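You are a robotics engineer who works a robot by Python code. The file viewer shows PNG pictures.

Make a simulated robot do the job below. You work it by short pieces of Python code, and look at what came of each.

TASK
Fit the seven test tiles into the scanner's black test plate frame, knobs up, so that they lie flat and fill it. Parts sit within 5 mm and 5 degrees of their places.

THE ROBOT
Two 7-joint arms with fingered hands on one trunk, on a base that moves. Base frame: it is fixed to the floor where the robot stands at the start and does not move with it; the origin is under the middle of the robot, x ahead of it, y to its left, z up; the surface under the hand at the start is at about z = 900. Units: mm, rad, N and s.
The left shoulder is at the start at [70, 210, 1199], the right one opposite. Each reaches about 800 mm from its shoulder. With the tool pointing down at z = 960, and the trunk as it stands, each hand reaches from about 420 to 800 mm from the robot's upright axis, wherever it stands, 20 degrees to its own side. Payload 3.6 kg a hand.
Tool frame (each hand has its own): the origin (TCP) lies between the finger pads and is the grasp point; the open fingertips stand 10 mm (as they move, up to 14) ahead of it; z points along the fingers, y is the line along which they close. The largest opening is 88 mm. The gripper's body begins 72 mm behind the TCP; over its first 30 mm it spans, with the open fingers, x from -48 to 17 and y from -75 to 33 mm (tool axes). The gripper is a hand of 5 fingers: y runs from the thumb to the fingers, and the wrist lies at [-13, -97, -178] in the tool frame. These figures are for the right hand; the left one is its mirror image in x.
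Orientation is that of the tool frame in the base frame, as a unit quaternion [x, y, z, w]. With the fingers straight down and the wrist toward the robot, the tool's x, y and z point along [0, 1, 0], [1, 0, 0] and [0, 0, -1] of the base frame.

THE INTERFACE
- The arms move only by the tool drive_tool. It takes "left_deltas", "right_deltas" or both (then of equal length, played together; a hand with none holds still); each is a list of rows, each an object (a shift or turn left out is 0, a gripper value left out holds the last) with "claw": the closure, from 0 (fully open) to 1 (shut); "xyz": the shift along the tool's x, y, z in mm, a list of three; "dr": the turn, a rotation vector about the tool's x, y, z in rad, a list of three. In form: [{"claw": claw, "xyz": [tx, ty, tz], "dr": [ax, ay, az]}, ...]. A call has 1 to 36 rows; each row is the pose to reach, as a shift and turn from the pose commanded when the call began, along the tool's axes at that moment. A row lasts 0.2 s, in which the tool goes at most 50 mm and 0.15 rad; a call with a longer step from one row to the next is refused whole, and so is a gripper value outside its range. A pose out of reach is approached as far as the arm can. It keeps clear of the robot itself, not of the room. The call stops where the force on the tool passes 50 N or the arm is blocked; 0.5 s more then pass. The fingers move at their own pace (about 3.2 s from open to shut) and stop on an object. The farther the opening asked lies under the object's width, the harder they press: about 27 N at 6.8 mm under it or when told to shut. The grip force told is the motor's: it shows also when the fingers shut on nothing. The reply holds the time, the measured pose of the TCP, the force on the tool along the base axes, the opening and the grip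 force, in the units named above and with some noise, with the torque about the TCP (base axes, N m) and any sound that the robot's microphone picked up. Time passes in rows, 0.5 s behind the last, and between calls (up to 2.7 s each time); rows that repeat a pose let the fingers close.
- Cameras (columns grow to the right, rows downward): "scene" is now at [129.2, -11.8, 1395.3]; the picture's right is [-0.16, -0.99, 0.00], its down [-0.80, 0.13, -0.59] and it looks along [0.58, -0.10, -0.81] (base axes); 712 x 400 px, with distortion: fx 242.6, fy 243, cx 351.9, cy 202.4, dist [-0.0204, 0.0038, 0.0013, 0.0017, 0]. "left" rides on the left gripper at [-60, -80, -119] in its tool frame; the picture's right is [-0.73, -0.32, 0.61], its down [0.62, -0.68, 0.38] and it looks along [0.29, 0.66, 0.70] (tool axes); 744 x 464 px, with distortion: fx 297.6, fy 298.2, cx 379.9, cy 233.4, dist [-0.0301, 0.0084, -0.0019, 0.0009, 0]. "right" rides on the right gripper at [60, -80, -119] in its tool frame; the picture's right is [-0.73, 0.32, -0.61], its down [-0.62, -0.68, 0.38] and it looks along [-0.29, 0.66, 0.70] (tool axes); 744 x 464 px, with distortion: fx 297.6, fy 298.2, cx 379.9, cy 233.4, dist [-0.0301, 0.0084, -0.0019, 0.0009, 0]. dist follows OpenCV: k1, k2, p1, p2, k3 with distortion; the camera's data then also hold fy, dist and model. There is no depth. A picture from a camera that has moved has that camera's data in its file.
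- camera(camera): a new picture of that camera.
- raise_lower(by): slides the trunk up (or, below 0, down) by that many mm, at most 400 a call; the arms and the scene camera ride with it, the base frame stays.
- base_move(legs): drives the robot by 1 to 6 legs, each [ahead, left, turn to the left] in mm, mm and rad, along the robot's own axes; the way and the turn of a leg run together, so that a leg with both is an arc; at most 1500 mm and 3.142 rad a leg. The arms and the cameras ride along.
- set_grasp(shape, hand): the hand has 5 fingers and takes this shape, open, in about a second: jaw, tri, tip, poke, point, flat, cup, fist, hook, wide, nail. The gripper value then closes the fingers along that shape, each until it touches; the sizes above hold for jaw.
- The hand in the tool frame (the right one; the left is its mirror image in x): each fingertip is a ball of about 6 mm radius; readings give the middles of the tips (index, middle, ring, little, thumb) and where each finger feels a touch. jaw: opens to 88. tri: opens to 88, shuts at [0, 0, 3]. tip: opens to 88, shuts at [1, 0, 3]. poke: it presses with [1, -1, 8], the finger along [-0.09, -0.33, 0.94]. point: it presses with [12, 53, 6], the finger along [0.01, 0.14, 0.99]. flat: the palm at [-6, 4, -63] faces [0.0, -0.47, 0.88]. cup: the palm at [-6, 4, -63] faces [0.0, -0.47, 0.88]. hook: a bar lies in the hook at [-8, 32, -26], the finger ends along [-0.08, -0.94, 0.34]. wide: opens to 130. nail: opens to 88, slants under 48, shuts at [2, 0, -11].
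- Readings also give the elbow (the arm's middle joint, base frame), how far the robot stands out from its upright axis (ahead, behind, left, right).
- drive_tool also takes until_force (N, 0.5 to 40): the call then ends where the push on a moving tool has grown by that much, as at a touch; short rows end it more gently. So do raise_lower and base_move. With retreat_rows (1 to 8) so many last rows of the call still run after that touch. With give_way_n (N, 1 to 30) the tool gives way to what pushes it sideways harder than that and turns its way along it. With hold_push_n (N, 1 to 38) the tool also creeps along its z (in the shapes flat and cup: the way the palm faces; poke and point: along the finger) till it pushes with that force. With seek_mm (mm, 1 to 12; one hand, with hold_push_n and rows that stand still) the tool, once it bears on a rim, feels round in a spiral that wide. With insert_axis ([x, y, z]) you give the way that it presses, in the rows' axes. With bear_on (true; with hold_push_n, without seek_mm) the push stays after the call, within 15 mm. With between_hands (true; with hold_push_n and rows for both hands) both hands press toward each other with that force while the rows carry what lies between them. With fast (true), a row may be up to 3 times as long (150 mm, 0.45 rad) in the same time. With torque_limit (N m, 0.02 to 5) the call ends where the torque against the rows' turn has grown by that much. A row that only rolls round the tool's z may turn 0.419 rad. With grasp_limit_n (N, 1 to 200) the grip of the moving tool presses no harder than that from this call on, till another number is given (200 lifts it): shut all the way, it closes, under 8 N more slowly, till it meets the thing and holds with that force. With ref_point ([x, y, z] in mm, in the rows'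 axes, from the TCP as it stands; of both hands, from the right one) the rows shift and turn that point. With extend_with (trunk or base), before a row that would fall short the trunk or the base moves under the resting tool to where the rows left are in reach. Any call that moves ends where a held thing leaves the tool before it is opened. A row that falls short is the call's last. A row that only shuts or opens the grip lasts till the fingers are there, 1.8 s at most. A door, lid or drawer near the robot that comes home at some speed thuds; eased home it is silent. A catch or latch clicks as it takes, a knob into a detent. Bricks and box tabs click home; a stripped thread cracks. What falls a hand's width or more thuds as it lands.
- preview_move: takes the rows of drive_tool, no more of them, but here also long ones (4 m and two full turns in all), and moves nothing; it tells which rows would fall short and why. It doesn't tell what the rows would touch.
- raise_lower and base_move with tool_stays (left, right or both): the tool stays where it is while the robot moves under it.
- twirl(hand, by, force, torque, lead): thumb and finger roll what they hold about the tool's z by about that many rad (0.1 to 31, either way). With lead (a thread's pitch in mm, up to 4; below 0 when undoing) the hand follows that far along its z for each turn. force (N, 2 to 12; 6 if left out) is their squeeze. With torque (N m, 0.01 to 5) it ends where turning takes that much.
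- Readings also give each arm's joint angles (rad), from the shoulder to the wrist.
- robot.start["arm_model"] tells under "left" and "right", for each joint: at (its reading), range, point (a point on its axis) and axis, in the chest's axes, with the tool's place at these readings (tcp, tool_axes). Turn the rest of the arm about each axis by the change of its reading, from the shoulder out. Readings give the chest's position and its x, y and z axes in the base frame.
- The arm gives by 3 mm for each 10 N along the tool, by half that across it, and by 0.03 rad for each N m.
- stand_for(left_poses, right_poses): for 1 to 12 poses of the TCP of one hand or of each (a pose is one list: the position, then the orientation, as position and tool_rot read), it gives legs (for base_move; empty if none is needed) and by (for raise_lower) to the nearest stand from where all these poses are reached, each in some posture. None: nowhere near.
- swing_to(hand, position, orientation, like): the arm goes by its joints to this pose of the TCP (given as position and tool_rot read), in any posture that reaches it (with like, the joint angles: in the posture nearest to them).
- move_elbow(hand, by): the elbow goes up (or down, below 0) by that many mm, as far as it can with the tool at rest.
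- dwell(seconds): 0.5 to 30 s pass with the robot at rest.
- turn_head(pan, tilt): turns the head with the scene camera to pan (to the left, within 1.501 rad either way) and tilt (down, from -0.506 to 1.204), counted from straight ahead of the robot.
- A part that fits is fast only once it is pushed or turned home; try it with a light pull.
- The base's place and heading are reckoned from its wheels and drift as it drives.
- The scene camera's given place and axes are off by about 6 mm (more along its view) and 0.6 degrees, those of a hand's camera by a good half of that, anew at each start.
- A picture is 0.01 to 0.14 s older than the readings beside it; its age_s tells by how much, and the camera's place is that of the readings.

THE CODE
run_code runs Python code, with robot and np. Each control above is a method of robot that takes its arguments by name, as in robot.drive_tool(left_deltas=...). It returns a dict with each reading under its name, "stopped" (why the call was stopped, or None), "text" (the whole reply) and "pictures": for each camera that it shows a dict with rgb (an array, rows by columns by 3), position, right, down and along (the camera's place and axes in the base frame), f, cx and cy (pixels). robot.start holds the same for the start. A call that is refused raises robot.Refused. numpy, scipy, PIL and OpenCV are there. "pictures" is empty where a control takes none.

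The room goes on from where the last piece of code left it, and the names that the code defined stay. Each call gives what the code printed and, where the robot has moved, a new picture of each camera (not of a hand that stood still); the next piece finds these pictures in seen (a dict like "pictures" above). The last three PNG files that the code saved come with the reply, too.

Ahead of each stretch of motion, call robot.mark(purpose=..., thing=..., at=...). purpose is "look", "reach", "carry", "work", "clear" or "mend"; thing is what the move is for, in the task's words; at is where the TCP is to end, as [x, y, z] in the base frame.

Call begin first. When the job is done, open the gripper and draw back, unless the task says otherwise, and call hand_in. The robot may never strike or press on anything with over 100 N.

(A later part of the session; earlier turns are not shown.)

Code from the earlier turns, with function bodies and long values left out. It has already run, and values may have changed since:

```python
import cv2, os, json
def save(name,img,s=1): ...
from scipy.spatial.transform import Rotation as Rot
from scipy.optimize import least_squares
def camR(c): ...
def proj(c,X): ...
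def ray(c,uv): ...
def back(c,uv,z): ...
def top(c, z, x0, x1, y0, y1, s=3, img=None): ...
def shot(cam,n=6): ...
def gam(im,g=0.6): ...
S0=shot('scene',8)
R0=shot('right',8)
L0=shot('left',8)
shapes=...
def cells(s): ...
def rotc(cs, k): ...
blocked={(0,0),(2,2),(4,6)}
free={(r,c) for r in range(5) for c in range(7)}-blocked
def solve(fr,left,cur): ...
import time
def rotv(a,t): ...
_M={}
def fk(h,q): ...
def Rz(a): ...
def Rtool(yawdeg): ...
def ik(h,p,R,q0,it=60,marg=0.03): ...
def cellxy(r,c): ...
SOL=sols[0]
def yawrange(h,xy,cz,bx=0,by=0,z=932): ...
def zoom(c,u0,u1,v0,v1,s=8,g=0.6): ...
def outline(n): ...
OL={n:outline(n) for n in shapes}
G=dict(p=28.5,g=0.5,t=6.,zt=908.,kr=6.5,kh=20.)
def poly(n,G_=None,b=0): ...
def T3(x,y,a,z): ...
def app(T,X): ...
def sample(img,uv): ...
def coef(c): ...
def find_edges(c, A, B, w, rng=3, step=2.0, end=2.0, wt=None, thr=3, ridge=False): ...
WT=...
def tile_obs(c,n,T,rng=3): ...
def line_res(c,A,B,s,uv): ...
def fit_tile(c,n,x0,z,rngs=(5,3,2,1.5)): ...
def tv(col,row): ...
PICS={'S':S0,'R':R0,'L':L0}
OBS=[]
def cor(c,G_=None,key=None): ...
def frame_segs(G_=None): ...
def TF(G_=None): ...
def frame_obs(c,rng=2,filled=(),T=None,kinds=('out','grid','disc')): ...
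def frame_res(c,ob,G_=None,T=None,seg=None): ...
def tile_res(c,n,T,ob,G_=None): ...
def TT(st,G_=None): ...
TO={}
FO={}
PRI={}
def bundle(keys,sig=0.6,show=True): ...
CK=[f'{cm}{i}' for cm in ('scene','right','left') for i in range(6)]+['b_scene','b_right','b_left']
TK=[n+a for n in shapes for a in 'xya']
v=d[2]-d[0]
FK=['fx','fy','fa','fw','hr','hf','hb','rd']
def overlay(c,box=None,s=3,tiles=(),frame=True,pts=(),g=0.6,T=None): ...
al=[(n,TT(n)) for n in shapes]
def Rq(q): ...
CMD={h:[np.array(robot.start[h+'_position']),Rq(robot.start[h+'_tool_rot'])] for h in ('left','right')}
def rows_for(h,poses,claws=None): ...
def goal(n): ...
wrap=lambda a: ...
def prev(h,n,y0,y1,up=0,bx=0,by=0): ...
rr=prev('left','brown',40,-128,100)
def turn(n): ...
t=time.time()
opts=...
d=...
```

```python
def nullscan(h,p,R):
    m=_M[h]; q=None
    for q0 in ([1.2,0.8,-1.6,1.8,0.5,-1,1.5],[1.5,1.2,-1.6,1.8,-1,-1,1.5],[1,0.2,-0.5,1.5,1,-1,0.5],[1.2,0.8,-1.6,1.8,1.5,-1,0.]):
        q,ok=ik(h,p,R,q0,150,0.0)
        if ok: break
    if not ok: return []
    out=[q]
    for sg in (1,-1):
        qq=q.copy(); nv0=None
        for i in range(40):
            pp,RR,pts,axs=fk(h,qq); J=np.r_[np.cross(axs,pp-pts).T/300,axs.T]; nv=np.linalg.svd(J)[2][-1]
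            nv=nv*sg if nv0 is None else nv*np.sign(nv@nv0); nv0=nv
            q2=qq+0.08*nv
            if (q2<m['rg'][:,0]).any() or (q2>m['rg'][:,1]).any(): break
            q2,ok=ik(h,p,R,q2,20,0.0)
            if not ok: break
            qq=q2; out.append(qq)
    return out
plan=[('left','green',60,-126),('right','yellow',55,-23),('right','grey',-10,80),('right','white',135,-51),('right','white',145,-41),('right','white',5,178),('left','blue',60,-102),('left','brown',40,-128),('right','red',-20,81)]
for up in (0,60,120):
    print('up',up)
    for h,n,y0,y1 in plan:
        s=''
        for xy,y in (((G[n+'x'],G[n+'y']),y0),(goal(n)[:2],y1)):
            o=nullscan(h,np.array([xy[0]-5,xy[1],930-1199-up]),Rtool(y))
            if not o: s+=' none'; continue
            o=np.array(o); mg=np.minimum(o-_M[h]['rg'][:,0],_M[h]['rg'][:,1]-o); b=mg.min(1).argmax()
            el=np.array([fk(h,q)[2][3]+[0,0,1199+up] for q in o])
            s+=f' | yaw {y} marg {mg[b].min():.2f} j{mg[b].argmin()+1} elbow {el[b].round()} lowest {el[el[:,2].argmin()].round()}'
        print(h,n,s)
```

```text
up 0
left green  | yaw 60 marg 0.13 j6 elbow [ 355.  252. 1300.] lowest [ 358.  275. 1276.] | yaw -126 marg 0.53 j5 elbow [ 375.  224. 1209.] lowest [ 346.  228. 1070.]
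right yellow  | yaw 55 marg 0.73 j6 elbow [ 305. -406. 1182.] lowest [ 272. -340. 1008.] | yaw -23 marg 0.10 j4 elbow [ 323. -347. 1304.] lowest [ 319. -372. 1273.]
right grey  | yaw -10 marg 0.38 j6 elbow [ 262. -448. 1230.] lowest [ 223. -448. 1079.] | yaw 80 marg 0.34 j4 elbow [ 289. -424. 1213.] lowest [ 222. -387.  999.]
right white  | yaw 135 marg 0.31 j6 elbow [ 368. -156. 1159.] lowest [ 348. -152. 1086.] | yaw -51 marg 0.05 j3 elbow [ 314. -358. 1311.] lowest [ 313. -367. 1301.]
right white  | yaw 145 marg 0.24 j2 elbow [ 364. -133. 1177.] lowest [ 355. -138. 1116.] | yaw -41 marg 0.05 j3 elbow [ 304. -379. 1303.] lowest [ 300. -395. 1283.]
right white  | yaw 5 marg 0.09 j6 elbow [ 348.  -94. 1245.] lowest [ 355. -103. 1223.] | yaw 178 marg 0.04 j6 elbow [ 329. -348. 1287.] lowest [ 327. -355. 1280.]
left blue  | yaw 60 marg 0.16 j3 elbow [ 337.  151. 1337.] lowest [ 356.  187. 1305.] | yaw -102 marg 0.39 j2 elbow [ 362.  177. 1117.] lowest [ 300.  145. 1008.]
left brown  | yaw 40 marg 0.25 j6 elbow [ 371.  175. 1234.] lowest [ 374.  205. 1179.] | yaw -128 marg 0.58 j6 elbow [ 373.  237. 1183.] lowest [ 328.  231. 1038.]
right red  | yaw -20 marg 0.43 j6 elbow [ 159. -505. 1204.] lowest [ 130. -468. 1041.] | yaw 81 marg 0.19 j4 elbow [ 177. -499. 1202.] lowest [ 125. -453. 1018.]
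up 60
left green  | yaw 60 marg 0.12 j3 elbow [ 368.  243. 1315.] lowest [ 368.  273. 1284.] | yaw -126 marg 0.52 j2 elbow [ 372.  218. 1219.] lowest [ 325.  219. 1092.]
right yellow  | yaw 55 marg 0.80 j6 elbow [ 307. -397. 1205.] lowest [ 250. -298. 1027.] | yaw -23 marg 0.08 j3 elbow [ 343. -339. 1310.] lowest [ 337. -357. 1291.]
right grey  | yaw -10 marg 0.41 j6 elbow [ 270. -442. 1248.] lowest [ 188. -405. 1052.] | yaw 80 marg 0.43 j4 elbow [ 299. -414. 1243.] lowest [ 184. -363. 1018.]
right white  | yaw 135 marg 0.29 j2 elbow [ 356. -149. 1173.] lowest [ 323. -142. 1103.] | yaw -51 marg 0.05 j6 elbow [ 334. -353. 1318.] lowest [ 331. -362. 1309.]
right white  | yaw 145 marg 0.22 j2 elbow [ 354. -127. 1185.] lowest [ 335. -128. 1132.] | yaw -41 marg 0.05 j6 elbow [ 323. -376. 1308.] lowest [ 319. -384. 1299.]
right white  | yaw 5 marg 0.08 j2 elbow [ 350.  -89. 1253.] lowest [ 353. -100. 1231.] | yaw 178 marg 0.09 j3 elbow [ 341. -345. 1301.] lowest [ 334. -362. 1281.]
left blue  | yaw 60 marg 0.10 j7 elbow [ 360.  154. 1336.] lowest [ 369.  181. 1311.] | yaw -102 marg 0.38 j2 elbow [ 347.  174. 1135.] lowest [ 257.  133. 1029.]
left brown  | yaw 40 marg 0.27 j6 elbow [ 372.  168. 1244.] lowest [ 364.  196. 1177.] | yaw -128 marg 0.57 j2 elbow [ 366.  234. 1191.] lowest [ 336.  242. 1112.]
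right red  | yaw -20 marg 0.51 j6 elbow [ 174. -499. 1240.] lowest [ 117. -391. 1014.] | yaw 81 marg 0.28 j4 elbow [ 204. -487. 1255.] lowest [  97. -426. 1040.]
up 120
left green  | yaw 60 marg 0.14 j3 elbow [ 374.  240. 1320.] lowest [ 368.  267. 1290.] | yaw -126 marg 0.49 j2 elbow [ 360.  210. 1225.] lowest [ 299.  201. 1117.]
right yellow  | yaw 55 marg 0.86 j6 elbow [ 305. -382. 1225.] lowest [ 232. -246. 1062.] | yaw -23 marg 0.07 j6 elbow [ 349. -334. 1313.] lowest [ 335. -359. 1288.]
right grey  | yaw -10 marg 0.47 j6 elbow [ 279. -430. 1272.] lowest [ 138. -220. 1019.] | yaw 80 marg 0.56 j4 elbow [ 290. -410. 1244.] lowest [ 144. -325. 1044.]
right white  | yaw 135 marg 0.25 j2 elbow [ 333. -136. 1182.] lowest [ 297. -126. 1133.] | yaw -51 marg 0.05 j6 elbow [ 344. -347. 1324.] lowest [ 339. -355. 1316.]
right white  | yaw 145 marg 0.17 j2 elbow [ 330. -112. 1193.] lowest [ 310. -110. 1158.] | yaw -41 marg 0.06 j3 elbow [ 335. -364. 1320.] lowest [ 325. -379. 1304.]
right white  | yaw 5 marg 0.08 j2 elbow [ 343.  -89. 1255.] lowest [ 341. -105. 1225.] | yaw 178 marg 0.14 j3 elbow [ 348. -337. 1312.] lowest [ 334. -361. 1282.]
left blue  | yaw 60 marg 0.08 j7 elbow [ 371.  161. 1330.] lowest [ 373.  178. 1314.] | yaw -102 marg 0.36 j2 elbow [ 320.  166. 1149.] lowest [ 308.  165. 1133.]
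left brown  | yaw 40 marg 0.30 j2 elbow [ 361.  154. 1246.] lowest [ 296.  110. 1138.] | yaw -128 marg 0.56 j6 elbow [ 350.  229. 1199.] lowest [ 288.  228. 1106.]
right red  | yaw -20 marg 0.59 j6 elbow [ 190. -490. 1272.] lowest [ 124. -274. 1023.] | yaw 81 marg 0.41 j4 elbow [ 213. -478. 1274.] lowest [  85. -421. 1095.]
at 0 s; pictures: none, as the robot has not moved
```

```python
PRI['p']=(28,0.15)
bundle(CK+TK+FK+['p','g','zt'],show=False); print(G['p'],G['zt'])
e1=back(cor(R0),[[80+66.0,115+0],[80+120-.5,115+58.5],[282,260],[330,311]],G['zt']); print(e1)
dv=e1[-1]-e1[0]; dv/=np.linalg.norm(dv); WN=np.array([-dv[1],dv[0],0]); print(WN,e1@WN)
for n in shapes: print(n,round((e1@WN).mean()-WN[:2]@[G[n+'x'],G[n+'y']],1))
def wallview(c,d,s=1.0):
    a=np.arange(-700,600,1/s); z=np.arange(1350,900,-1/s); Z,A=np.meshgrid(z,a,indexing='ij')
    X=WN*d+A[...,None]*dv+Z[...,None]*np.array([0,0,1.]); uv=proj(c,X).astype(np.float32)
    im=np.log(c['rgb'].mean(2)+5).astype(np.float32)
    w=cv2.remap(im,uv[...,0],uv[...,1],cv2.INTER_LINEAR)
    return cv2.GaussianBlur(w,(0,0),2)-cv2.GaussianBlur(w,(0,0),10)
save('a.png',128+6000*np.vstack([wallview(cor(c),675) for c in (S0,R0,L0)]))
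```

```text
27.89855243128084 904.6018074258128
[[ 700.56859172   84.96976322  904.60180743]
 [ 682.00149377   -3.69823045  904.60180743]
 [ 654.55914243 -148.50736964  904.60180743]
 [ 635.63786768 -241.13111346  904.60180743]]
[ 0.98074773 -0.19527902  0.        ] [670.48824169 669.5936016  670.95776486 670.48824169]
brown 40.1
yellow 82.1
grey 113.3
red 112.4
green 180.9
blue 260.4
white 328.2
at 0 s; pictures: a.png
```

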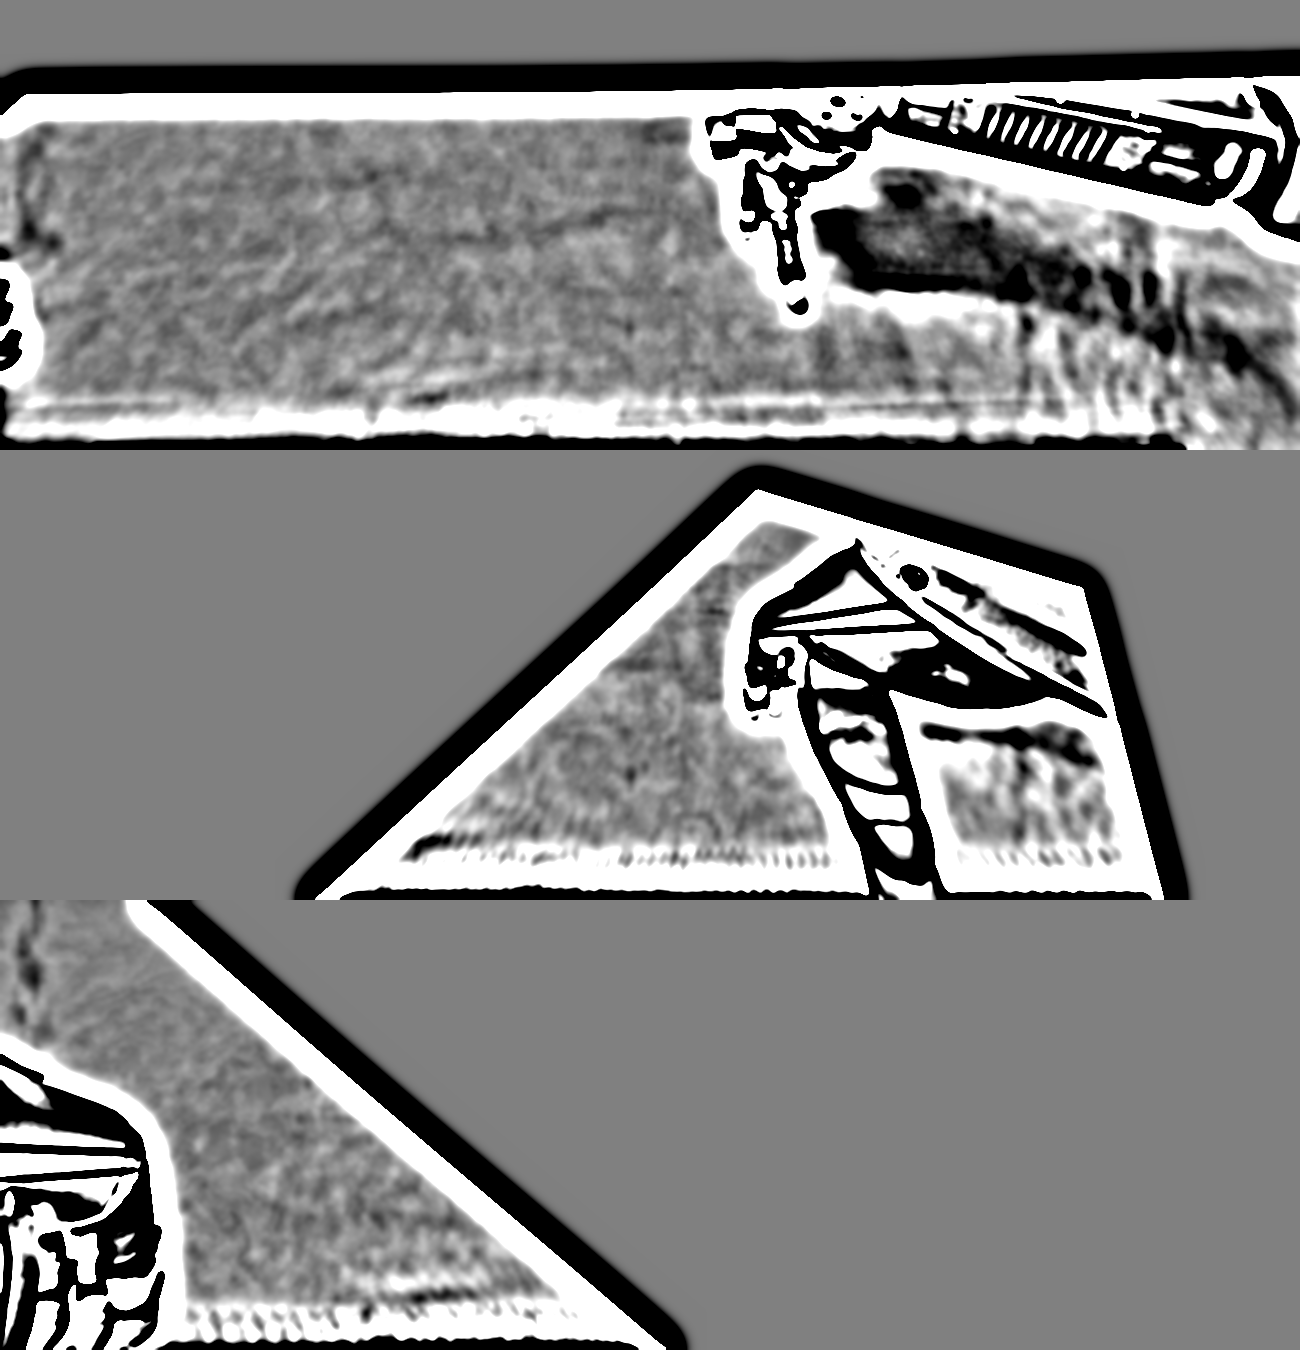

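```python
WD=678.
LAST=robot.start; LOG=[]
def yaw_of(R): return np.degrees(np.arctan2(R[1,1],R[0,1]))
CLAW={'left':0.,'right':0.}; YAW={'left':0.,'right':0.}
for h in CMD: CMD[h][1]=Rtool(0)
TILT={'left':np.zeros(3),'right':np.zeros(3)}
def claw_of(w): return float(np.clip(1-w/88.,0,1))
def make(h,way,win=3,wmax=8.2,nmin=1):
    # way: dicts with p, yaw, claw, v (mm a row), tilt (base rotvec)
    cur=np.r_[CMD[h][0],YAW[h],CLAW[h],TILT[h]]; K=[cur]; ts=[0.]
    for w in way:
        k=K[-1].copy()
        if 'p' in w: k[:3]=w['p']
        if 'yaw' in w: k[3]=w['yaw']
        if 'claw' in w: k[4]=w['claw']
        if 'tilt' in w: k[5:8]=w['tilt']
        d=k-K[-1]; ts.append(ts[-1]+max(np.linalg.norm(d[:3])/w.get('v',42),abs(d[3])/wmax,w.get('n',0.05))); K.append(k)
    K=np.array(K); n=max(nmin,int(np.ceil(ts[-1]+win-0.3))); tot=ts[-1]+win; out=[]
    for i in range(1,n+1):
        tt=i*tot/n-np.linspace(0,win,31); out.append([np.interp(tt,ts,K[:,j]).mean() for j in range(8)])
    out=np.array(out); out[-1]=K[-1]; return out
def pose_of(k): return k[:3],Rot.from_rotvec(k[5:8]).as_matrix()@Rtool(k[3])
def to_rows(h,tr):
    ch=np.abs(tr[:,4]-CLAW[h]).max()>1e-6
    rows=rows_for(h,[pose_of(k) for k in tr],np.clip(tr[:,4],0,1) if ch else None); pv=np.zeros(3)
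    for row in rows:
        v=np.array(row['dr']); a=np.linalg.norm(v)
        if a>1 and np.linalg.norm(v-pv)>2: v=v/a*(a-2*np.pi)
        row['dr']=[float(x) for x in v]; pv=v
    return rows
def tell(r,hs):
    for h in hs:
        R=Rq(r[h+'_tool_rot'])
        print(h,'t',r['time'],'pos',r[h+'_position'],'err',(np.array(r[h+'_position'])-CMD[h][0]).round(1),'yaw',round(yaw_of(R),1),'roterr',np.degrees(Rot.from_matrix(R@CMD[h][1].T).as_rotvec()).round(2),'F',r[h+'_contact_force'],'M',r[h+'_torque'],'w',r[h+'_grip_width'],'gf',r[h+'_grip_force'])
        print('   q',r[h+'_joint angles'],'elbow',r[h+'_elbow'],'chest',r['chest position'])
    print('   stopped',r['stopped'],{k:v for k,v in r.items() if k not in robot.start})
def go(trs,check=True,**kw):
    global LAST
    n=max(len(t) for t in trs.values()); trs={h:np.vstack([t]+[t[-1:]]*(n-len(t))) for h,t in trs.items()}
    a={h+'_deltas':to_rows(h,t) for h,t in trs.items()}
    if check:
        pv=robot.preview_move(**a)
        if not pv['text'].startswith('every'): raise RuntimeError(pv['text'])
    r=robot.drive_tool(**a,**kw); LAST=r
    for h,t in trs.items():
        k=t[-1]; CMD[h]=list(pose_of(k.copy())); YAW[h]=k[3]; CLAW[h]=k[4]; TILT[h]=k[5:8].copy()
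    tell(r,trs); LOG.append(({h:[CMD[h][0].copy(),CMD[h][1].copy()] for h in CMD},{k:v for k,v in r.items() if k!='pictures'}))
    if r['stopped']:
        for h in trs: CMD[h][0]=np.array(r[h+'_position'])
    return r
def knob(n,dz=0): return np.array([G[n+'x'],G[n+'y'],G['zt']+G['t']+13+dz])
robot.mark(purpose='reach',thing='green test tile',at=[float(a) for a in knob('green')])
r=robot.set_grasp(shape='tip',hand='left'); print(r['left_fingertips'],r['left_position'])
tr=make('left',[dict(p=knob('green',75),yaw=50,claw=claw_of(32)),dict(p=knob('green',35),v=25)]); print(len(tr))
r=go({'left':tr}); print(r['left_fingertips'],r['pictures'].keys())
```

```text
[[-0.5, 49.5, 2.7], [7.0, -3.2, -36.0], [21.4, -7.1, -42.5], [30.8, -7.1, -45.5], [0.2, -50.1, 1.7]] [470.7, 320.3, 1159.4]
11
left t 4.5 pos [523.3, 135.7, 959.0] err [-2.9 -0.4  0.4] yaw 49.8 roterr [ 0.19  0.18 -0.24] F [0.0, 0.2, 1.3] M [0.0, -0.05, -0.01] w 32.5 gf 0.1
   q [2.037, 0.295, -2.358, 1.845, 1.36, -1.299, 2.381] elbow [345.2, 277.7, 1313.5] chest [4.2, -0.8, 1199.4]
   stopped None {"left joints allow a turn about the tool's z of": [1.396, -0.873]}
[[0.3, 21.6, 3.5], [8.1, -3.4, -39.9], [21.4, -5.8, -46.0], [31.7, -7.8, -51.7], [0.5, -22.5, 2.0]] dict_keys([])
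at 4 s; pictures: scene, left
```

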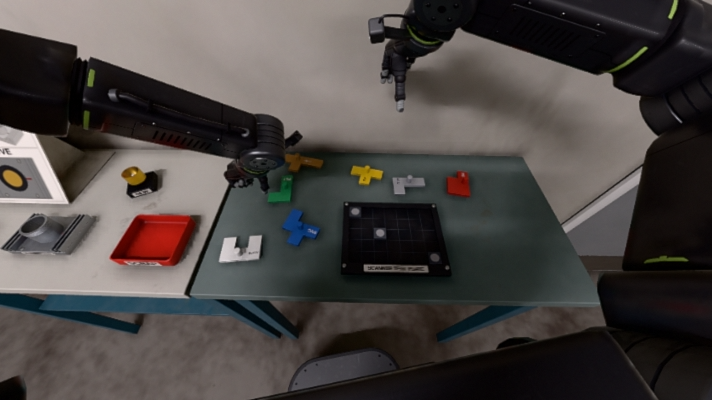

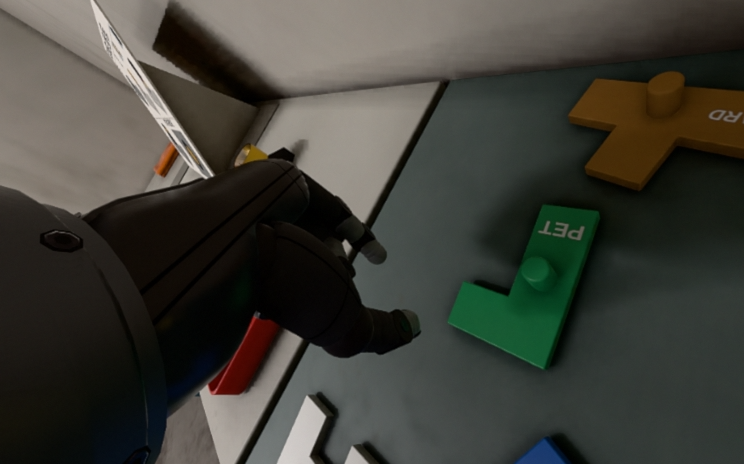

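```python
L1=shot('left',5); L1['cam']='left'; S1=shot('scene',5); S1['cam']='scene'
def Tcam(c):
    T=np.eye(4); T[:3,:3]=camR(c).T; T[:3,3]=c['position']; return T
def Tread(r,h):
    T=np.eye(4); T[:3,:3]=Rq(r[h+'_tool_rot']); T[:3,3]=r[h+'_position']; return T
np.set_printoptions(suppress=True,precision=4,linewidth=160)
for rr_,c,h in ((robot.start,L0,'left'),(LAST,L1,'left'),(robot.start,R0,'right')): print((np.linalg.inv(Tread(rr_,h))@Tcam(c))[:3])
print(seen['left']['position'],L1['position'],S1['position'],S1['along'],S0['position'],S0['along'])
al=[(n,TT(n)) for n in shapes]
save('a.png',overlay(cor(L1),None,2,al))
for n in ('green','brown','white'):
    x,ob,e=fit_tile(cor(L1),n,[G[n+a] for a in 'xya'],G['zt']+G['t'],(7,4,2,1.5)); print(n,x-[G[n+a] for a in 'xya'],len(ob),e)
```

```text
[[  -0.726     0.6241    0.2888  -60.7521]
 [  -0.3228   -0.6801    0.6582  -80.7519]
 [   0.6072    0.3847    0.6952 -117.4002]]
[[  -0.7254    0.6241    0.2903  -58.9831]
 [  -0.3229   -0.681     0.6572  -80.3211]
 [   0.6079    0.383     0.6955 -118.4036]]
[[  -0.7255   -0.6248   -0.2886   61.3764]
 [   0.3227   -0.6792    0.6592  -79.3125]
 [  -0.6079    0.385     0.6944 -119.5764]]
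[ 516.8   35.9 1077.1] [ 516.8   35.9 1077.1] [ 130.1  -13.4 1395.7] [ 0.5792 -0.0963 -0.8095] [ 129.2  -11.8 1395.3] [ 0.5797 -0.0972 -0.809 ]
green [0. 0. 0.] 7 9
brown [-0.5211  1.5405  0.004 ] 86 0.12360994967273625
white [-1.4049  1.8131  0.0001] 57 0.15475242321096955
at 4 s; pictures: a.png
```

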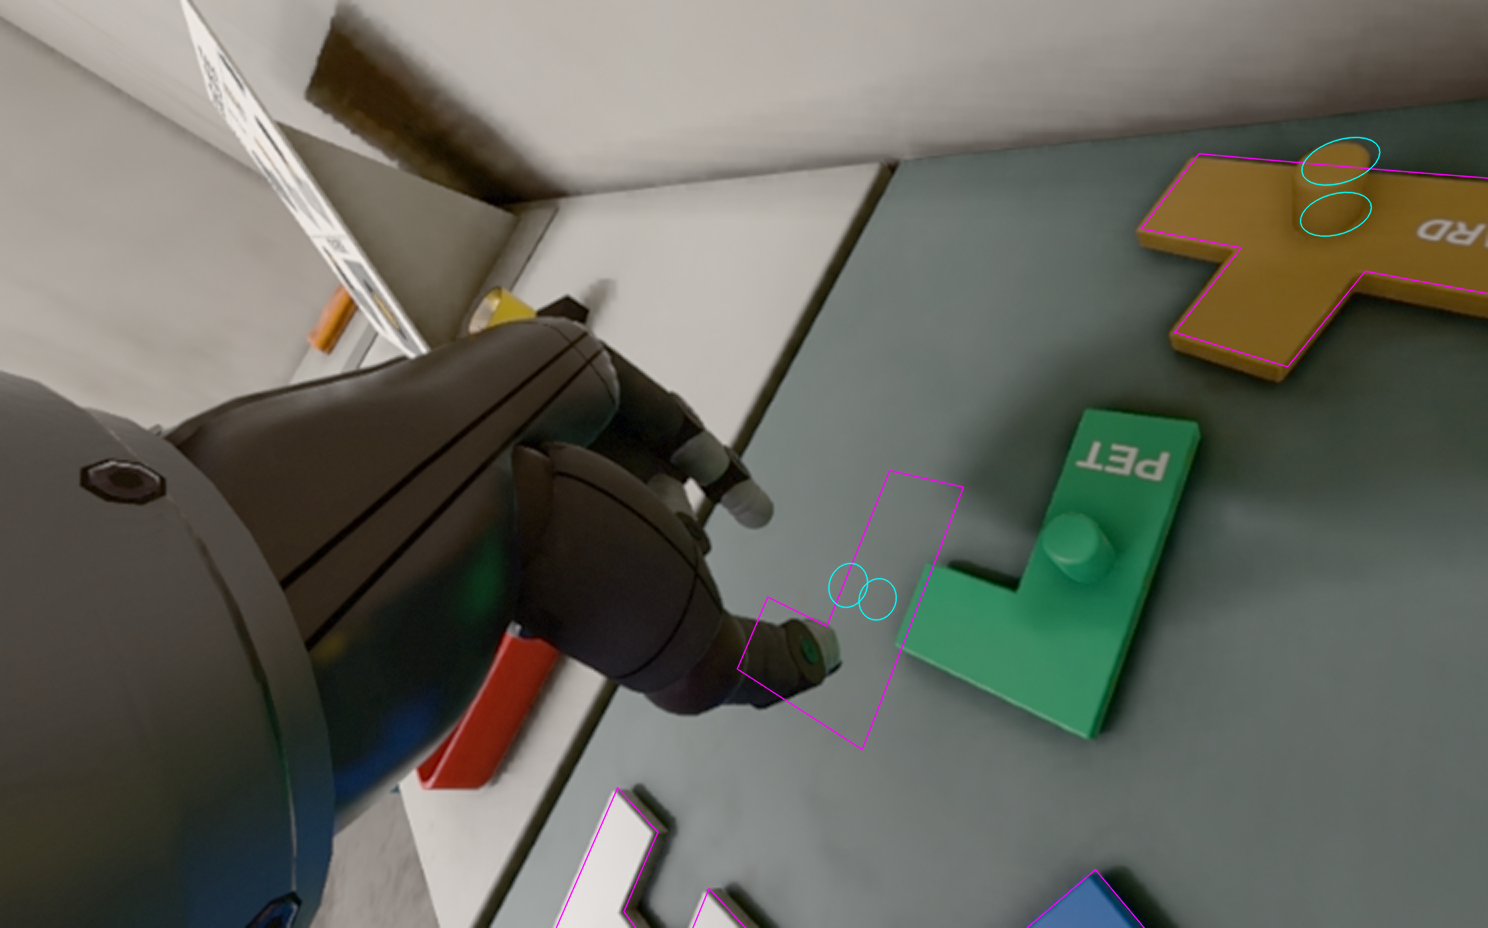

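```python
kb=back(cor(L1),[[1087/2,556/2]],G['zt']+G['t'])[0]
x,ob,e=fit_tile(cor(L1),'green',[kb[0],kb[1],G['greena']],G['zt']+G['t'],(7,4,2,1.5)); print(x,x-[G['green'+a] for a in 'xya'],len(ob),e)
shapes_all=list(shapes)
def retire(n,tag):
    st=n+tag; OL[st]=OL[n]
    for a in 'xya': G[st+a]=G[n+a]; TK.append(st+a)
    for (k,m) in list(TO):
        if m==n: TO[(k,st)]=TO.pop((k,m))
retire('green','0'); G['greenx'],G['greeny'],G['greena']=x
for n in shapes:
    x,ob,e=fit_tile(cor(S1),n,[G[n+a] for a in 'xya'],G['zt']+G['t'],(2,1.5)); print(n,x-[G[n+a] for a in 'xya'],len(ob),e)
al=[(n,TT(n)) for n in shapes]
save('a.png',overlay(cor(L1),(400,744,60,400),4,al)); save('b.png',np.vstack([gam(S0['rgb'][100:300]),gam(S1['rgb'][100:300])]),2)
```

```text
[551.9883  81.1176  -0.0938] [ 25.8254 -54.9789  -0.0151] 116 0.23557118028023627
brown [-0.4198 -1.0039  0.0005] 117 0.3301344938291837
yellow [-0.2393  0.2351  0.0079] 102 0.4184273653985511
grey [-0.6069 -0.0719 -0.0069] 108 0.40425712891121895
red [-0.0133 -0.1243  0.0029] 104 0.39356379513582335
green [ 0.6674 -1.8665 -0.0019] 102 0.2990799808321005
blue [-0.3051 -0.2914 -0.0009] 127 0.16410857192506786
white [-0.5373  0.0477 -0.0042] 133 0.3524826002603111
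at 4 s; pictures: a.png, b.png
```

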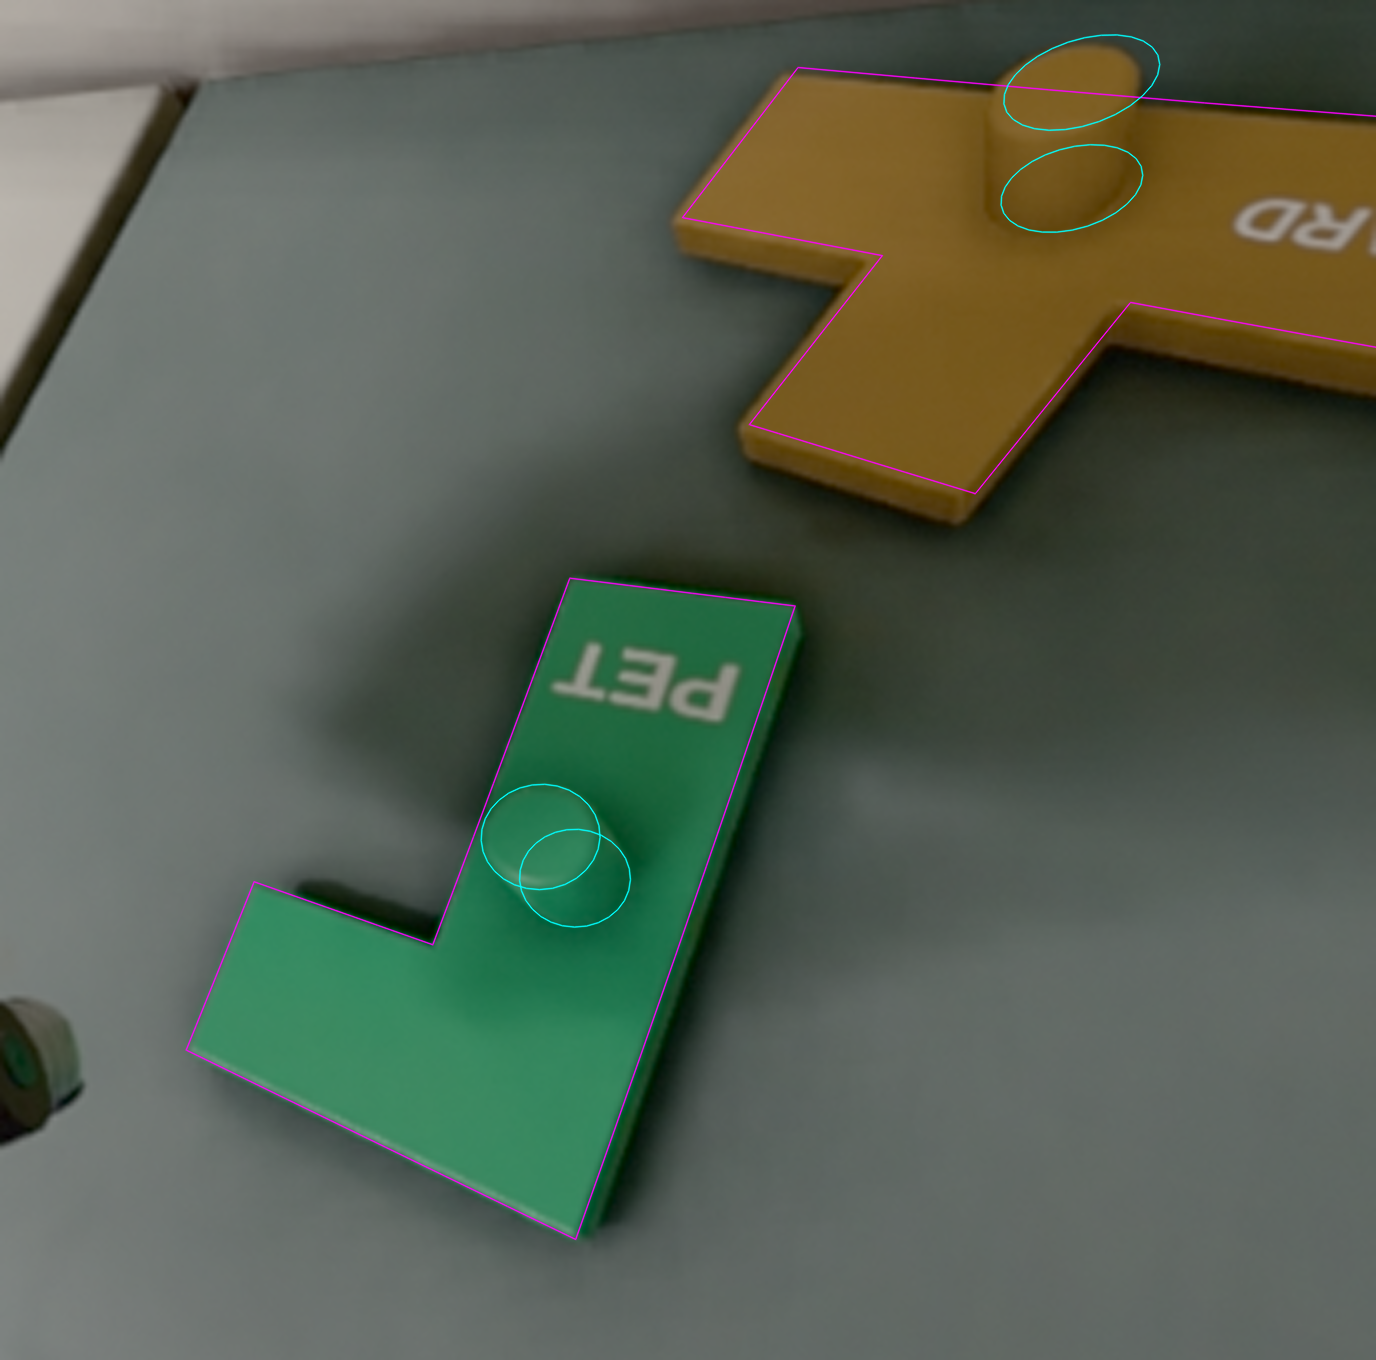

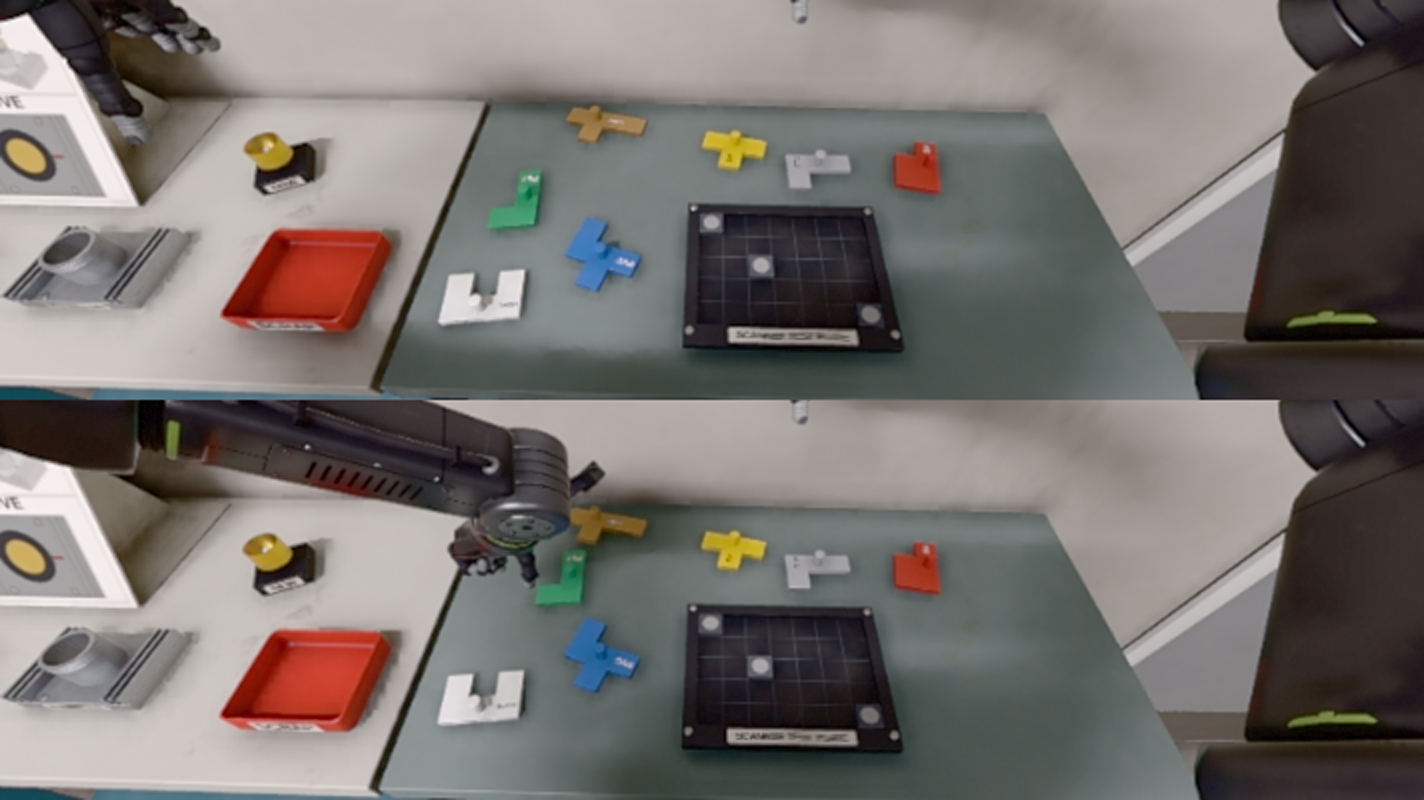

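```python
def tile_obs(c,n,T,rng=3,strict=None):
    strict=(c['cam']!='scene' and np.linalg.norm(T[:3,3]-c['position'])<300) if strict is None else strict
    Pw=app(T,poly(n)); ob=[]; nm=n.rstrip('0123456789@')
    kn=proj(c,app(T,np.array([[G['kr']*np.cos(a),G['kr']*np.sin(a),z] for z in (0,G['kh']) for a in np.linspace(0,6.28,24)])))
    hull=cv2.convexHull(kn.astype(np.float32)); dn=-T[:3,2]*G['t']; topf=proj(c,Pw).astype(np.float32)
    for i in range(len(Pw)):
        A,B=Pw[i],Pw[(i+1)%len(Pw)]; w=np.cross(T[:3,2],B-A); w/=np.linalg.norm(w)
        M=(A+B)/2; q=proj(c,np.array([M,M+(B-A)*.02,M+dn])); tg=q[1]-q[0]; tg/=np.linalg.norm(tg)+1e-9
        sw=abs((q[2]-q[0])@[tg[1],-tg[0]]) if (c['position']-M)@w<0 else 0
        if strict and rng<=2 and 0.7<sw<2.8: continue
        for lv in ((0,1) if strict and sw>3.5 and rng<=2 else (0,)):
            uv,s=find_edges(c,A+lv*dn,B+lv*dn,w,rng,wt=WT[nm],end=2.5,thr=2)
            for u,ss in zip(uv,s):
                pt=(float(u[0]),float(u[1]))
                if lv and cv2.pointPolygonTest(topf,pt,True)>-2: continue
                if cv2.pointPolygonTest(hull,pt,True)<-2.5: ob.append((i,ss,u[0],u[1],lv,float(strict and sw>=2.8 and lv==0)))
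    return np.array(ob).reshape(-1,6)
G['bev']=0.3; PRI['bev']=(0.3,0.3); PRI['t']=(6,1)
def tile_res(c,n,T,ob,G_=None):
    g=G_ or G; Pw=app(T,poly(n,g)); i=ob[:,0].astype(int); A,B=Pw[i],Pw[(i+1)%len(Pw)]
    dn=-T[:3,2]*(g['t']*ob[:,4:5]+g['bev']*ob[:,5:6])
    return line_res(c,A+dn,B+dn,ob[:,1],ob[:,2:4])+g['b_'+c['cam']]
EK=[]
def addpic(k,c):
    PICS[k]=c; c['key']=k
    for i in range(6):
        G[f'{k}_e{i}']=0.; PRI[f'{k}_e{i}']=(0,0.4 if i<3 else 0.001)
        if f'{k}_e{i}' not in EK: EK.append(f'{k}_e{i}')
for k in 'SRL': addpic(k,PICS[k])
addpic('L1',L1); addpic('S1',S1)
for n in ('green','brown','white','blue'):
    x,ob,e=fit_tile(cor(L1),n,[G[n+'x']-(n=='blue'),G[n+'y']+1.7*(n=='blue'),G[n+'a']],G['zt']+G['t'],(5,3,2,1.5)); TO[('L1',n)]=ob; print(n,len(ob),e)
for n in ('green','yellow','grey','red','blue','white'): TO[('S1',n)]=fit_tile(cor(S1),n,[G[n+a] for a in 'xya'],G['zt']+G['t'],(2,1.5))[1]
FO['S1']=frame_obs(cor(S1),1.5)
for k in TO:
    if TO[k].shape[1]==4: TO[k]=np.c_[TO[k],np.zeros((len(TO[k]),2))]
t=time.time(); GK=['p','g','zt','t','bev']; bundle(CK+TK+FK+GK+EK); print(time.time()-t)
print({k:round(G[k],4) for k in EK})
ft=app(Tread(LAST,'left'),LAST['left_fingertips'])
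save('a.png',overlay(cor(L1),(300,744,60,400),3,[(n,TT(n)) for n in shapes],pts=ft))
```

```text
green 79 0.19930722492509312
brown 128 0.5971138309645
white 74 0.6800770749125745
blue 0 9
rms 0.184 scene0=1.286(1.856) scene1=-1.478(1.817) scene2=4.977(1.861) scene3=0.001(0.002) scene4=-0.013(0.002) scene5=0.000(0.002) right0=1.914(1.624) right1=1.587(1.466) right2=-0.707(1.607) right3=0.001(0.003) right4=0.002(0.003) right5=0.005(0.003) left0=-1.258(1.422) left1=2.963(1.215) left2=-0.201(1.379) left3=-0.002(0.002) left4=0.004(0.002) left5=-0.001(0.002) b_scene=0.113(0.033) b_right=0.236(0.081) b_left=0.008(0.084) brownx=649.876(0.979) browny=44.383(0.977) browna=-0.405(0.003) yellowx=571.249(1.293) yellowy=-136.840(1.300) yellowa=-0.407(0.004) greyx=519.501(1.522) greyy=-237.895(1.539) greya=-0.180(0.004) redx=492.319(1.888) redy=-380.021(1.887) reda=-0.379(0.007) greenx=551.511(0.963) greeny=79.497(0.957) greena=-0.092(0.003) bluex=426.447(1.101) bluey=48.102(1.117) bluea=-0.508(0.005) whitex=383.381(1.057) whitey=178.614(1.081) whitea=-0.079(0.004) green0x=524.795(0.923) green0y=136.040(0.900) green0a=-0.079(0.004) fx=445.856(1.277) fy=-82.022(1.277) fa=-0.190(0.003) fw=13.493(0.141) hr=12.694(0.448) hf=6.173(0.433) hb=13.480(0.485) rd=9.006(0.064) p=27.850(0.071) g=0.418(0.074) zt=904.417(1.885) t=6.881(0.163) bev=-0.186(0.141)
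6.630492210388184
{'S_e0': np.float64(0.0098), 'S_e1': np.float64(0.015), 'S_e2': np.float64(0.046), 'S_e3': np.float64(-0.0), 'S_e4': np.float64(-0.0002), 'S_e5': np.float64(0.0001), 'R_e0': np.float64(0.049), 'R_e1': np.float64(0.0406), 'R_e2': np.float64(-0.0181), 'R_e3': np.float64(0.0), 'R_e4': np.float64(0.0001), 'R_e5': np.float64(0.0002), 'L_e0': np.float64(-0.0668), 'L_e1': np.float64(0.0938), 'L_e2': np.float64(0.0316), 'L_e3': np.float64(-0.0), 'L_e4': np.float64(0.0002), 'L_e5': np.float64(0.0001), 'L1_e0': np.float64(0.0346), 'L1_e1': np.float64(-0.018), 'L1_e2': np.float64(-0.0367), 'L1_e3': np.float64(-0.0001), 'L1_e4': np.float64(0.0), 'L1_e5': np.float64(-0.0002), 'S1_e0': np.float64(-0.0016), 'S1_e1': np.float64(-0.0244), 'S1_e2': np.float64(-0.0141), 'S1_e3': np.float64(0.0), 'S1_e4': np.float64(-0.0), 'S1_e5': np.float64(-0.0001)}
at 4 s; pictures: a.png
```

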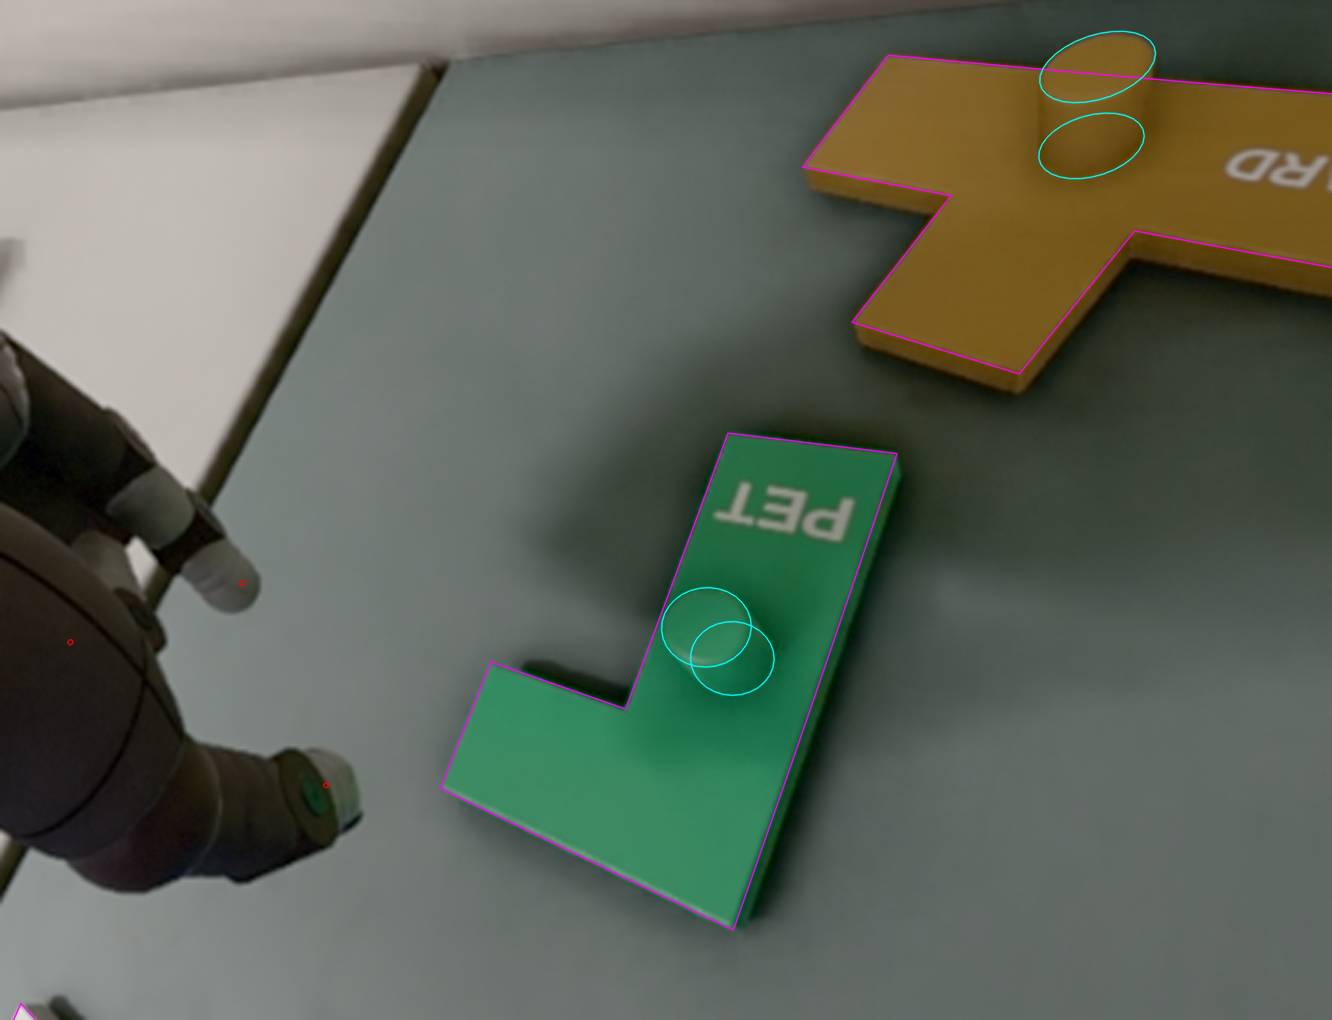

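```python
MS={'left':[],'right':[]}
MIR=np.diag([-1,1,1,1.])
def addmount(r,c,h):
    M=np.linalg.inv(Tread(r,h))@Tcam(c); MS[h].append(M)
def mount(h):
    Ms=MS[h]+[MIR@M@MIR for M in MS['left' if h=='right' else 'right']]
    M=np.mean(Ms,0); u,s,vt=np.linalg.svd(M[:3,:3]); M[:3,:3]=u@vt
    nom=np.array([-60 if h=='left' else 60,-80,-119.]); M[:3,3]=nom+np.clip((M[:3,3]-nom)*len(Ms)/(len(Ms)+5),-.5,.5); return M
for rr_,c,h in ((robot.start,L0,'left'),(LAST,L1,'left'),(robot.start,R0,'right')): addmount(rr_,c,h)
def Ttcp(c): return Tcam(c)@np.linalg.inv(mount(c['cam']))
def show_tcp(c):
    h=c['cam']; T=Ttcp(c); print('tcp',T[:3,3].round(2),'minus cmd',(T[:3,3]-CMD[h][0]).round(2),'rot',np.degrees(Rot.from_matrix(T[:3,:3]@CMD[h][1].T).as_rotvec()).round(2))
print(Ttcp(L0)[:3,3],Ttcp(R0)[:3,3]); show_tcp(L1)
print((proj(cor(L1),app(Ttcp(L1),[[0,22,3.],[0,-22.5,2.3]]))-[300,60]+.5)*3)
CMD['left'][0]=Ttcp(L1)[:3,3]; CMD['right'][0]=Ttcp(R0)[:3,3]
def look(h,n=4):
    c=shot(h,n); c['cam']=h
    if h!='scene': addmount(LAST,c,h); show_tcp(c)
    return c
robot.mark(purpose='reach',thing='green test tile',at=[float(a) for a in knob('green')])
tr=make('left',[dict(p=knob('green',28),v=30),dict(p=knob('green',0.5),v=14)],win=2); print(tr[:,:3].round(1))
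r=go({'left':tr})
```

```text
[ 470.0027  319.8047 1157.6696] [ 544.6119 -164.3875 1148.9518]
tcp [522.01 136.21 958.57] minus cmd [-4.16  0.11 -0.03] rot [ 0.17  0.25 -0.19]
[[238.1872 586.7424]
 [325.9018 791.2945]]
[[525.7 129.1 957.8]
 [536.3 108.8 955.5]
 [547.3  87.6 950.2]
 [551.5  79.6 939.3]
 [551.5  79.5 928.5]
 [551.5  79.5 924.8]]
left t 6.1 pos [553.2, 80.0, 925.9] err [1.7 0.5 1.1] yaw 50.0 roterr [-0.07  0.15  0.01] F [0.1, 0.0, 0.2] M [-0.02, 0.03, -0.01] w 32.5 gf 0.0
   q [1.892, 0.113, -2.316, 1.578, 1.395, -1.295, 2.346] elbow [365.9, 222.9, 1275.3] chest [4.4, -1.1, 1198.9]
   stopped None {"left joints allow a turn about the tool's z of": [1.396, -0.698]}
at 6 s; pictures: scene, left
```

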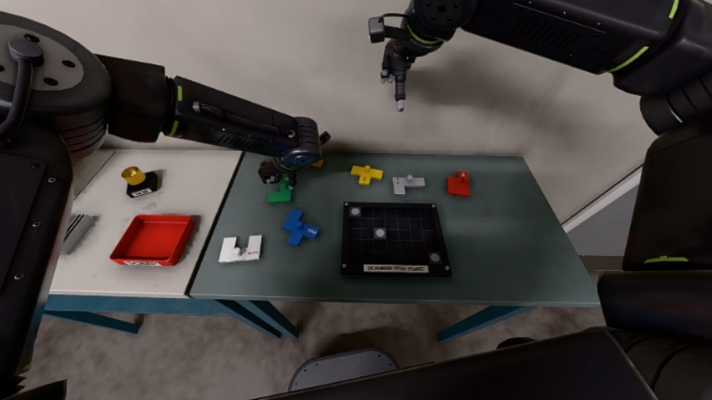

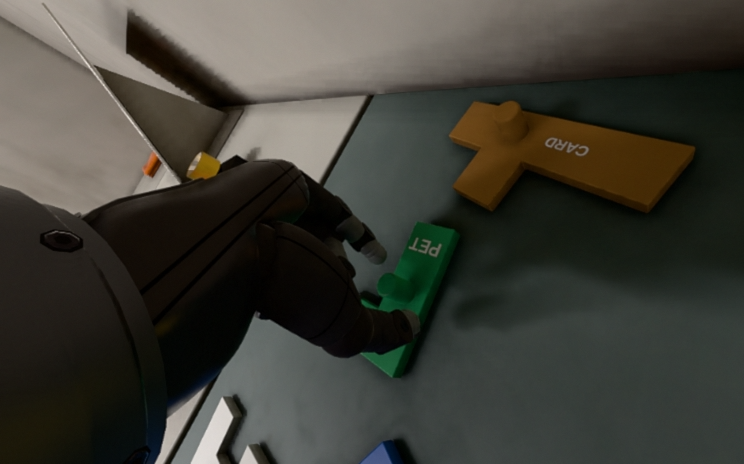

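```python
def handmask(c,w):
    h=c['cam']; m=np.zeros((464,744),np.uint8)
    pl=np.array([[0,180],[80,205],[200,170],[280,150],[330,182],[360,225],[362,300],[366,356],[335,364],[255,325],[165,425],[150,464],[0,464]])
    if h=='right': pl=np.c_[760-pl[:,0],pl[:,1]+3]
    cv2.fillPoly(m,[pl.astype(np.int32)],1); T=Ttcp(c); cc=cor(c); y=w/2+6
    for a,b,r0,r1 in (([0,y,3],[0,y+10,-22],7.5,9),([0,y+10,-22],[0,y+8,-50],9,11),([0,-y,3],[0,-y-10,-14],8,10),([0,-y-10,-14],[0,-y-14,-40],10,13)):
        for s in np.linspace(0,1,8):
            X=app(T,np.array(a)*(1-s)+np.array(b)*s); u=proj(cc,X); cv2.circle(m,(int(u[0]),int(u[1])),int((r0*(1-s)+r1*s)*300/((X-cc['position'])@cc['along'])+1),1,-1)
    c['mask']=m>0; return c
def add_tiles(k,c,names,rngs=(4,2,1.5)):
    for st in names:
        n=st.rstrip('@'); x,ob,e=fit_tile(cor(c),n,[G[st+a] for a in 'xya'],TT(st)[2,3],rngs)
        print(k,st,(x-[G[st+a] for a in 'xya']).round(3),len(ob),round(e,2))
        if len(ob)>20: TO[(k,st)]=ob
def brief(): print({k:round(float(G[k]),3) for k in GK+FK+CK})
L2=handmask(look('left'),32); addpic('L2',L2); add_tiles('L2',L2,['green','brown','white','blue'])
bundle(CK+TK+FK+GK+EK,show=False); brief()
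print('tile in tool',(np.linalg.inv(Ttcp(L2))@TT('green'))[:3,3], [round(G[f'L2_e{i}'],4) for i in range(6)])
im=overlay(cor(L2),(300,500,200,400),6,[(n,TT(n)) for n in shapes],pts=app(Ttcp(L2),[[0,22,3.],[0,-22.5,2.3],[0,0,3]]),g=0.45)
mm=cv2.resize(L2['mask'][200:400,300:500].astype(np.uint8),None,fx=6,fy=6,interpolation=0); cv2.drawContours(im,cv2.findContours(mm,0,1)[0],-1,(255,255,0),1); save('a.png',im)
```

```text
tcp [552.8   78.53 926.15] minus cmd [ 1.28 -0.97  1.36] rot [-0.11  0.23 -0.03]
L2 green [ 0.723 -1.541 -0.004] 79 0.4
L2 brown [ 0.246 -1.463  0.001] 187 0.25
L2 white [ 1.354 -1.906 -0.   ] 78 0.34
L2 blue [0. 0. 0.] 4 9
{'p': 27.932, 'g': 0.465, 'zt': 903.51, 't': 6.981, 'bev': -0.164, 'fx': 445.793, 'fy': -82.74, 'fa': -0.19, 'fw': 13.515, 'hr': 12.793, 'hf': 6.261, 'hb': 13.592, 'rd': 9.028, 'scene0': 1.874, 'scene1': -1.247, 'scene2': 4.139, 'scene3': 0.001, 'scene4': -0.013, 'scene5': 0.0, 'right0': 2.418, 'right1': 1.9, 'right2': -0.554, 'right3': 0.001, 'right4': 0.002, 'right5': 0.006, 'left0': -1.497, 'left1': 3.154, 'left2': 0.062, 'left3': -0.002, 'left4': 0.003, 'left5': -0.001, 'b_scene': 0.126, 'b_right': 0.269, 'b_left': 0.043}
tile in tool [ 1.2744 -0.138  15.6665] [np.float64(-0.5434), np.float64(0.0959), np.float64(0.1746), np.float64(0.0003), np.float64(0.0005), np.float64(0.0004)]
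at 6 s; pictures: a.png
```

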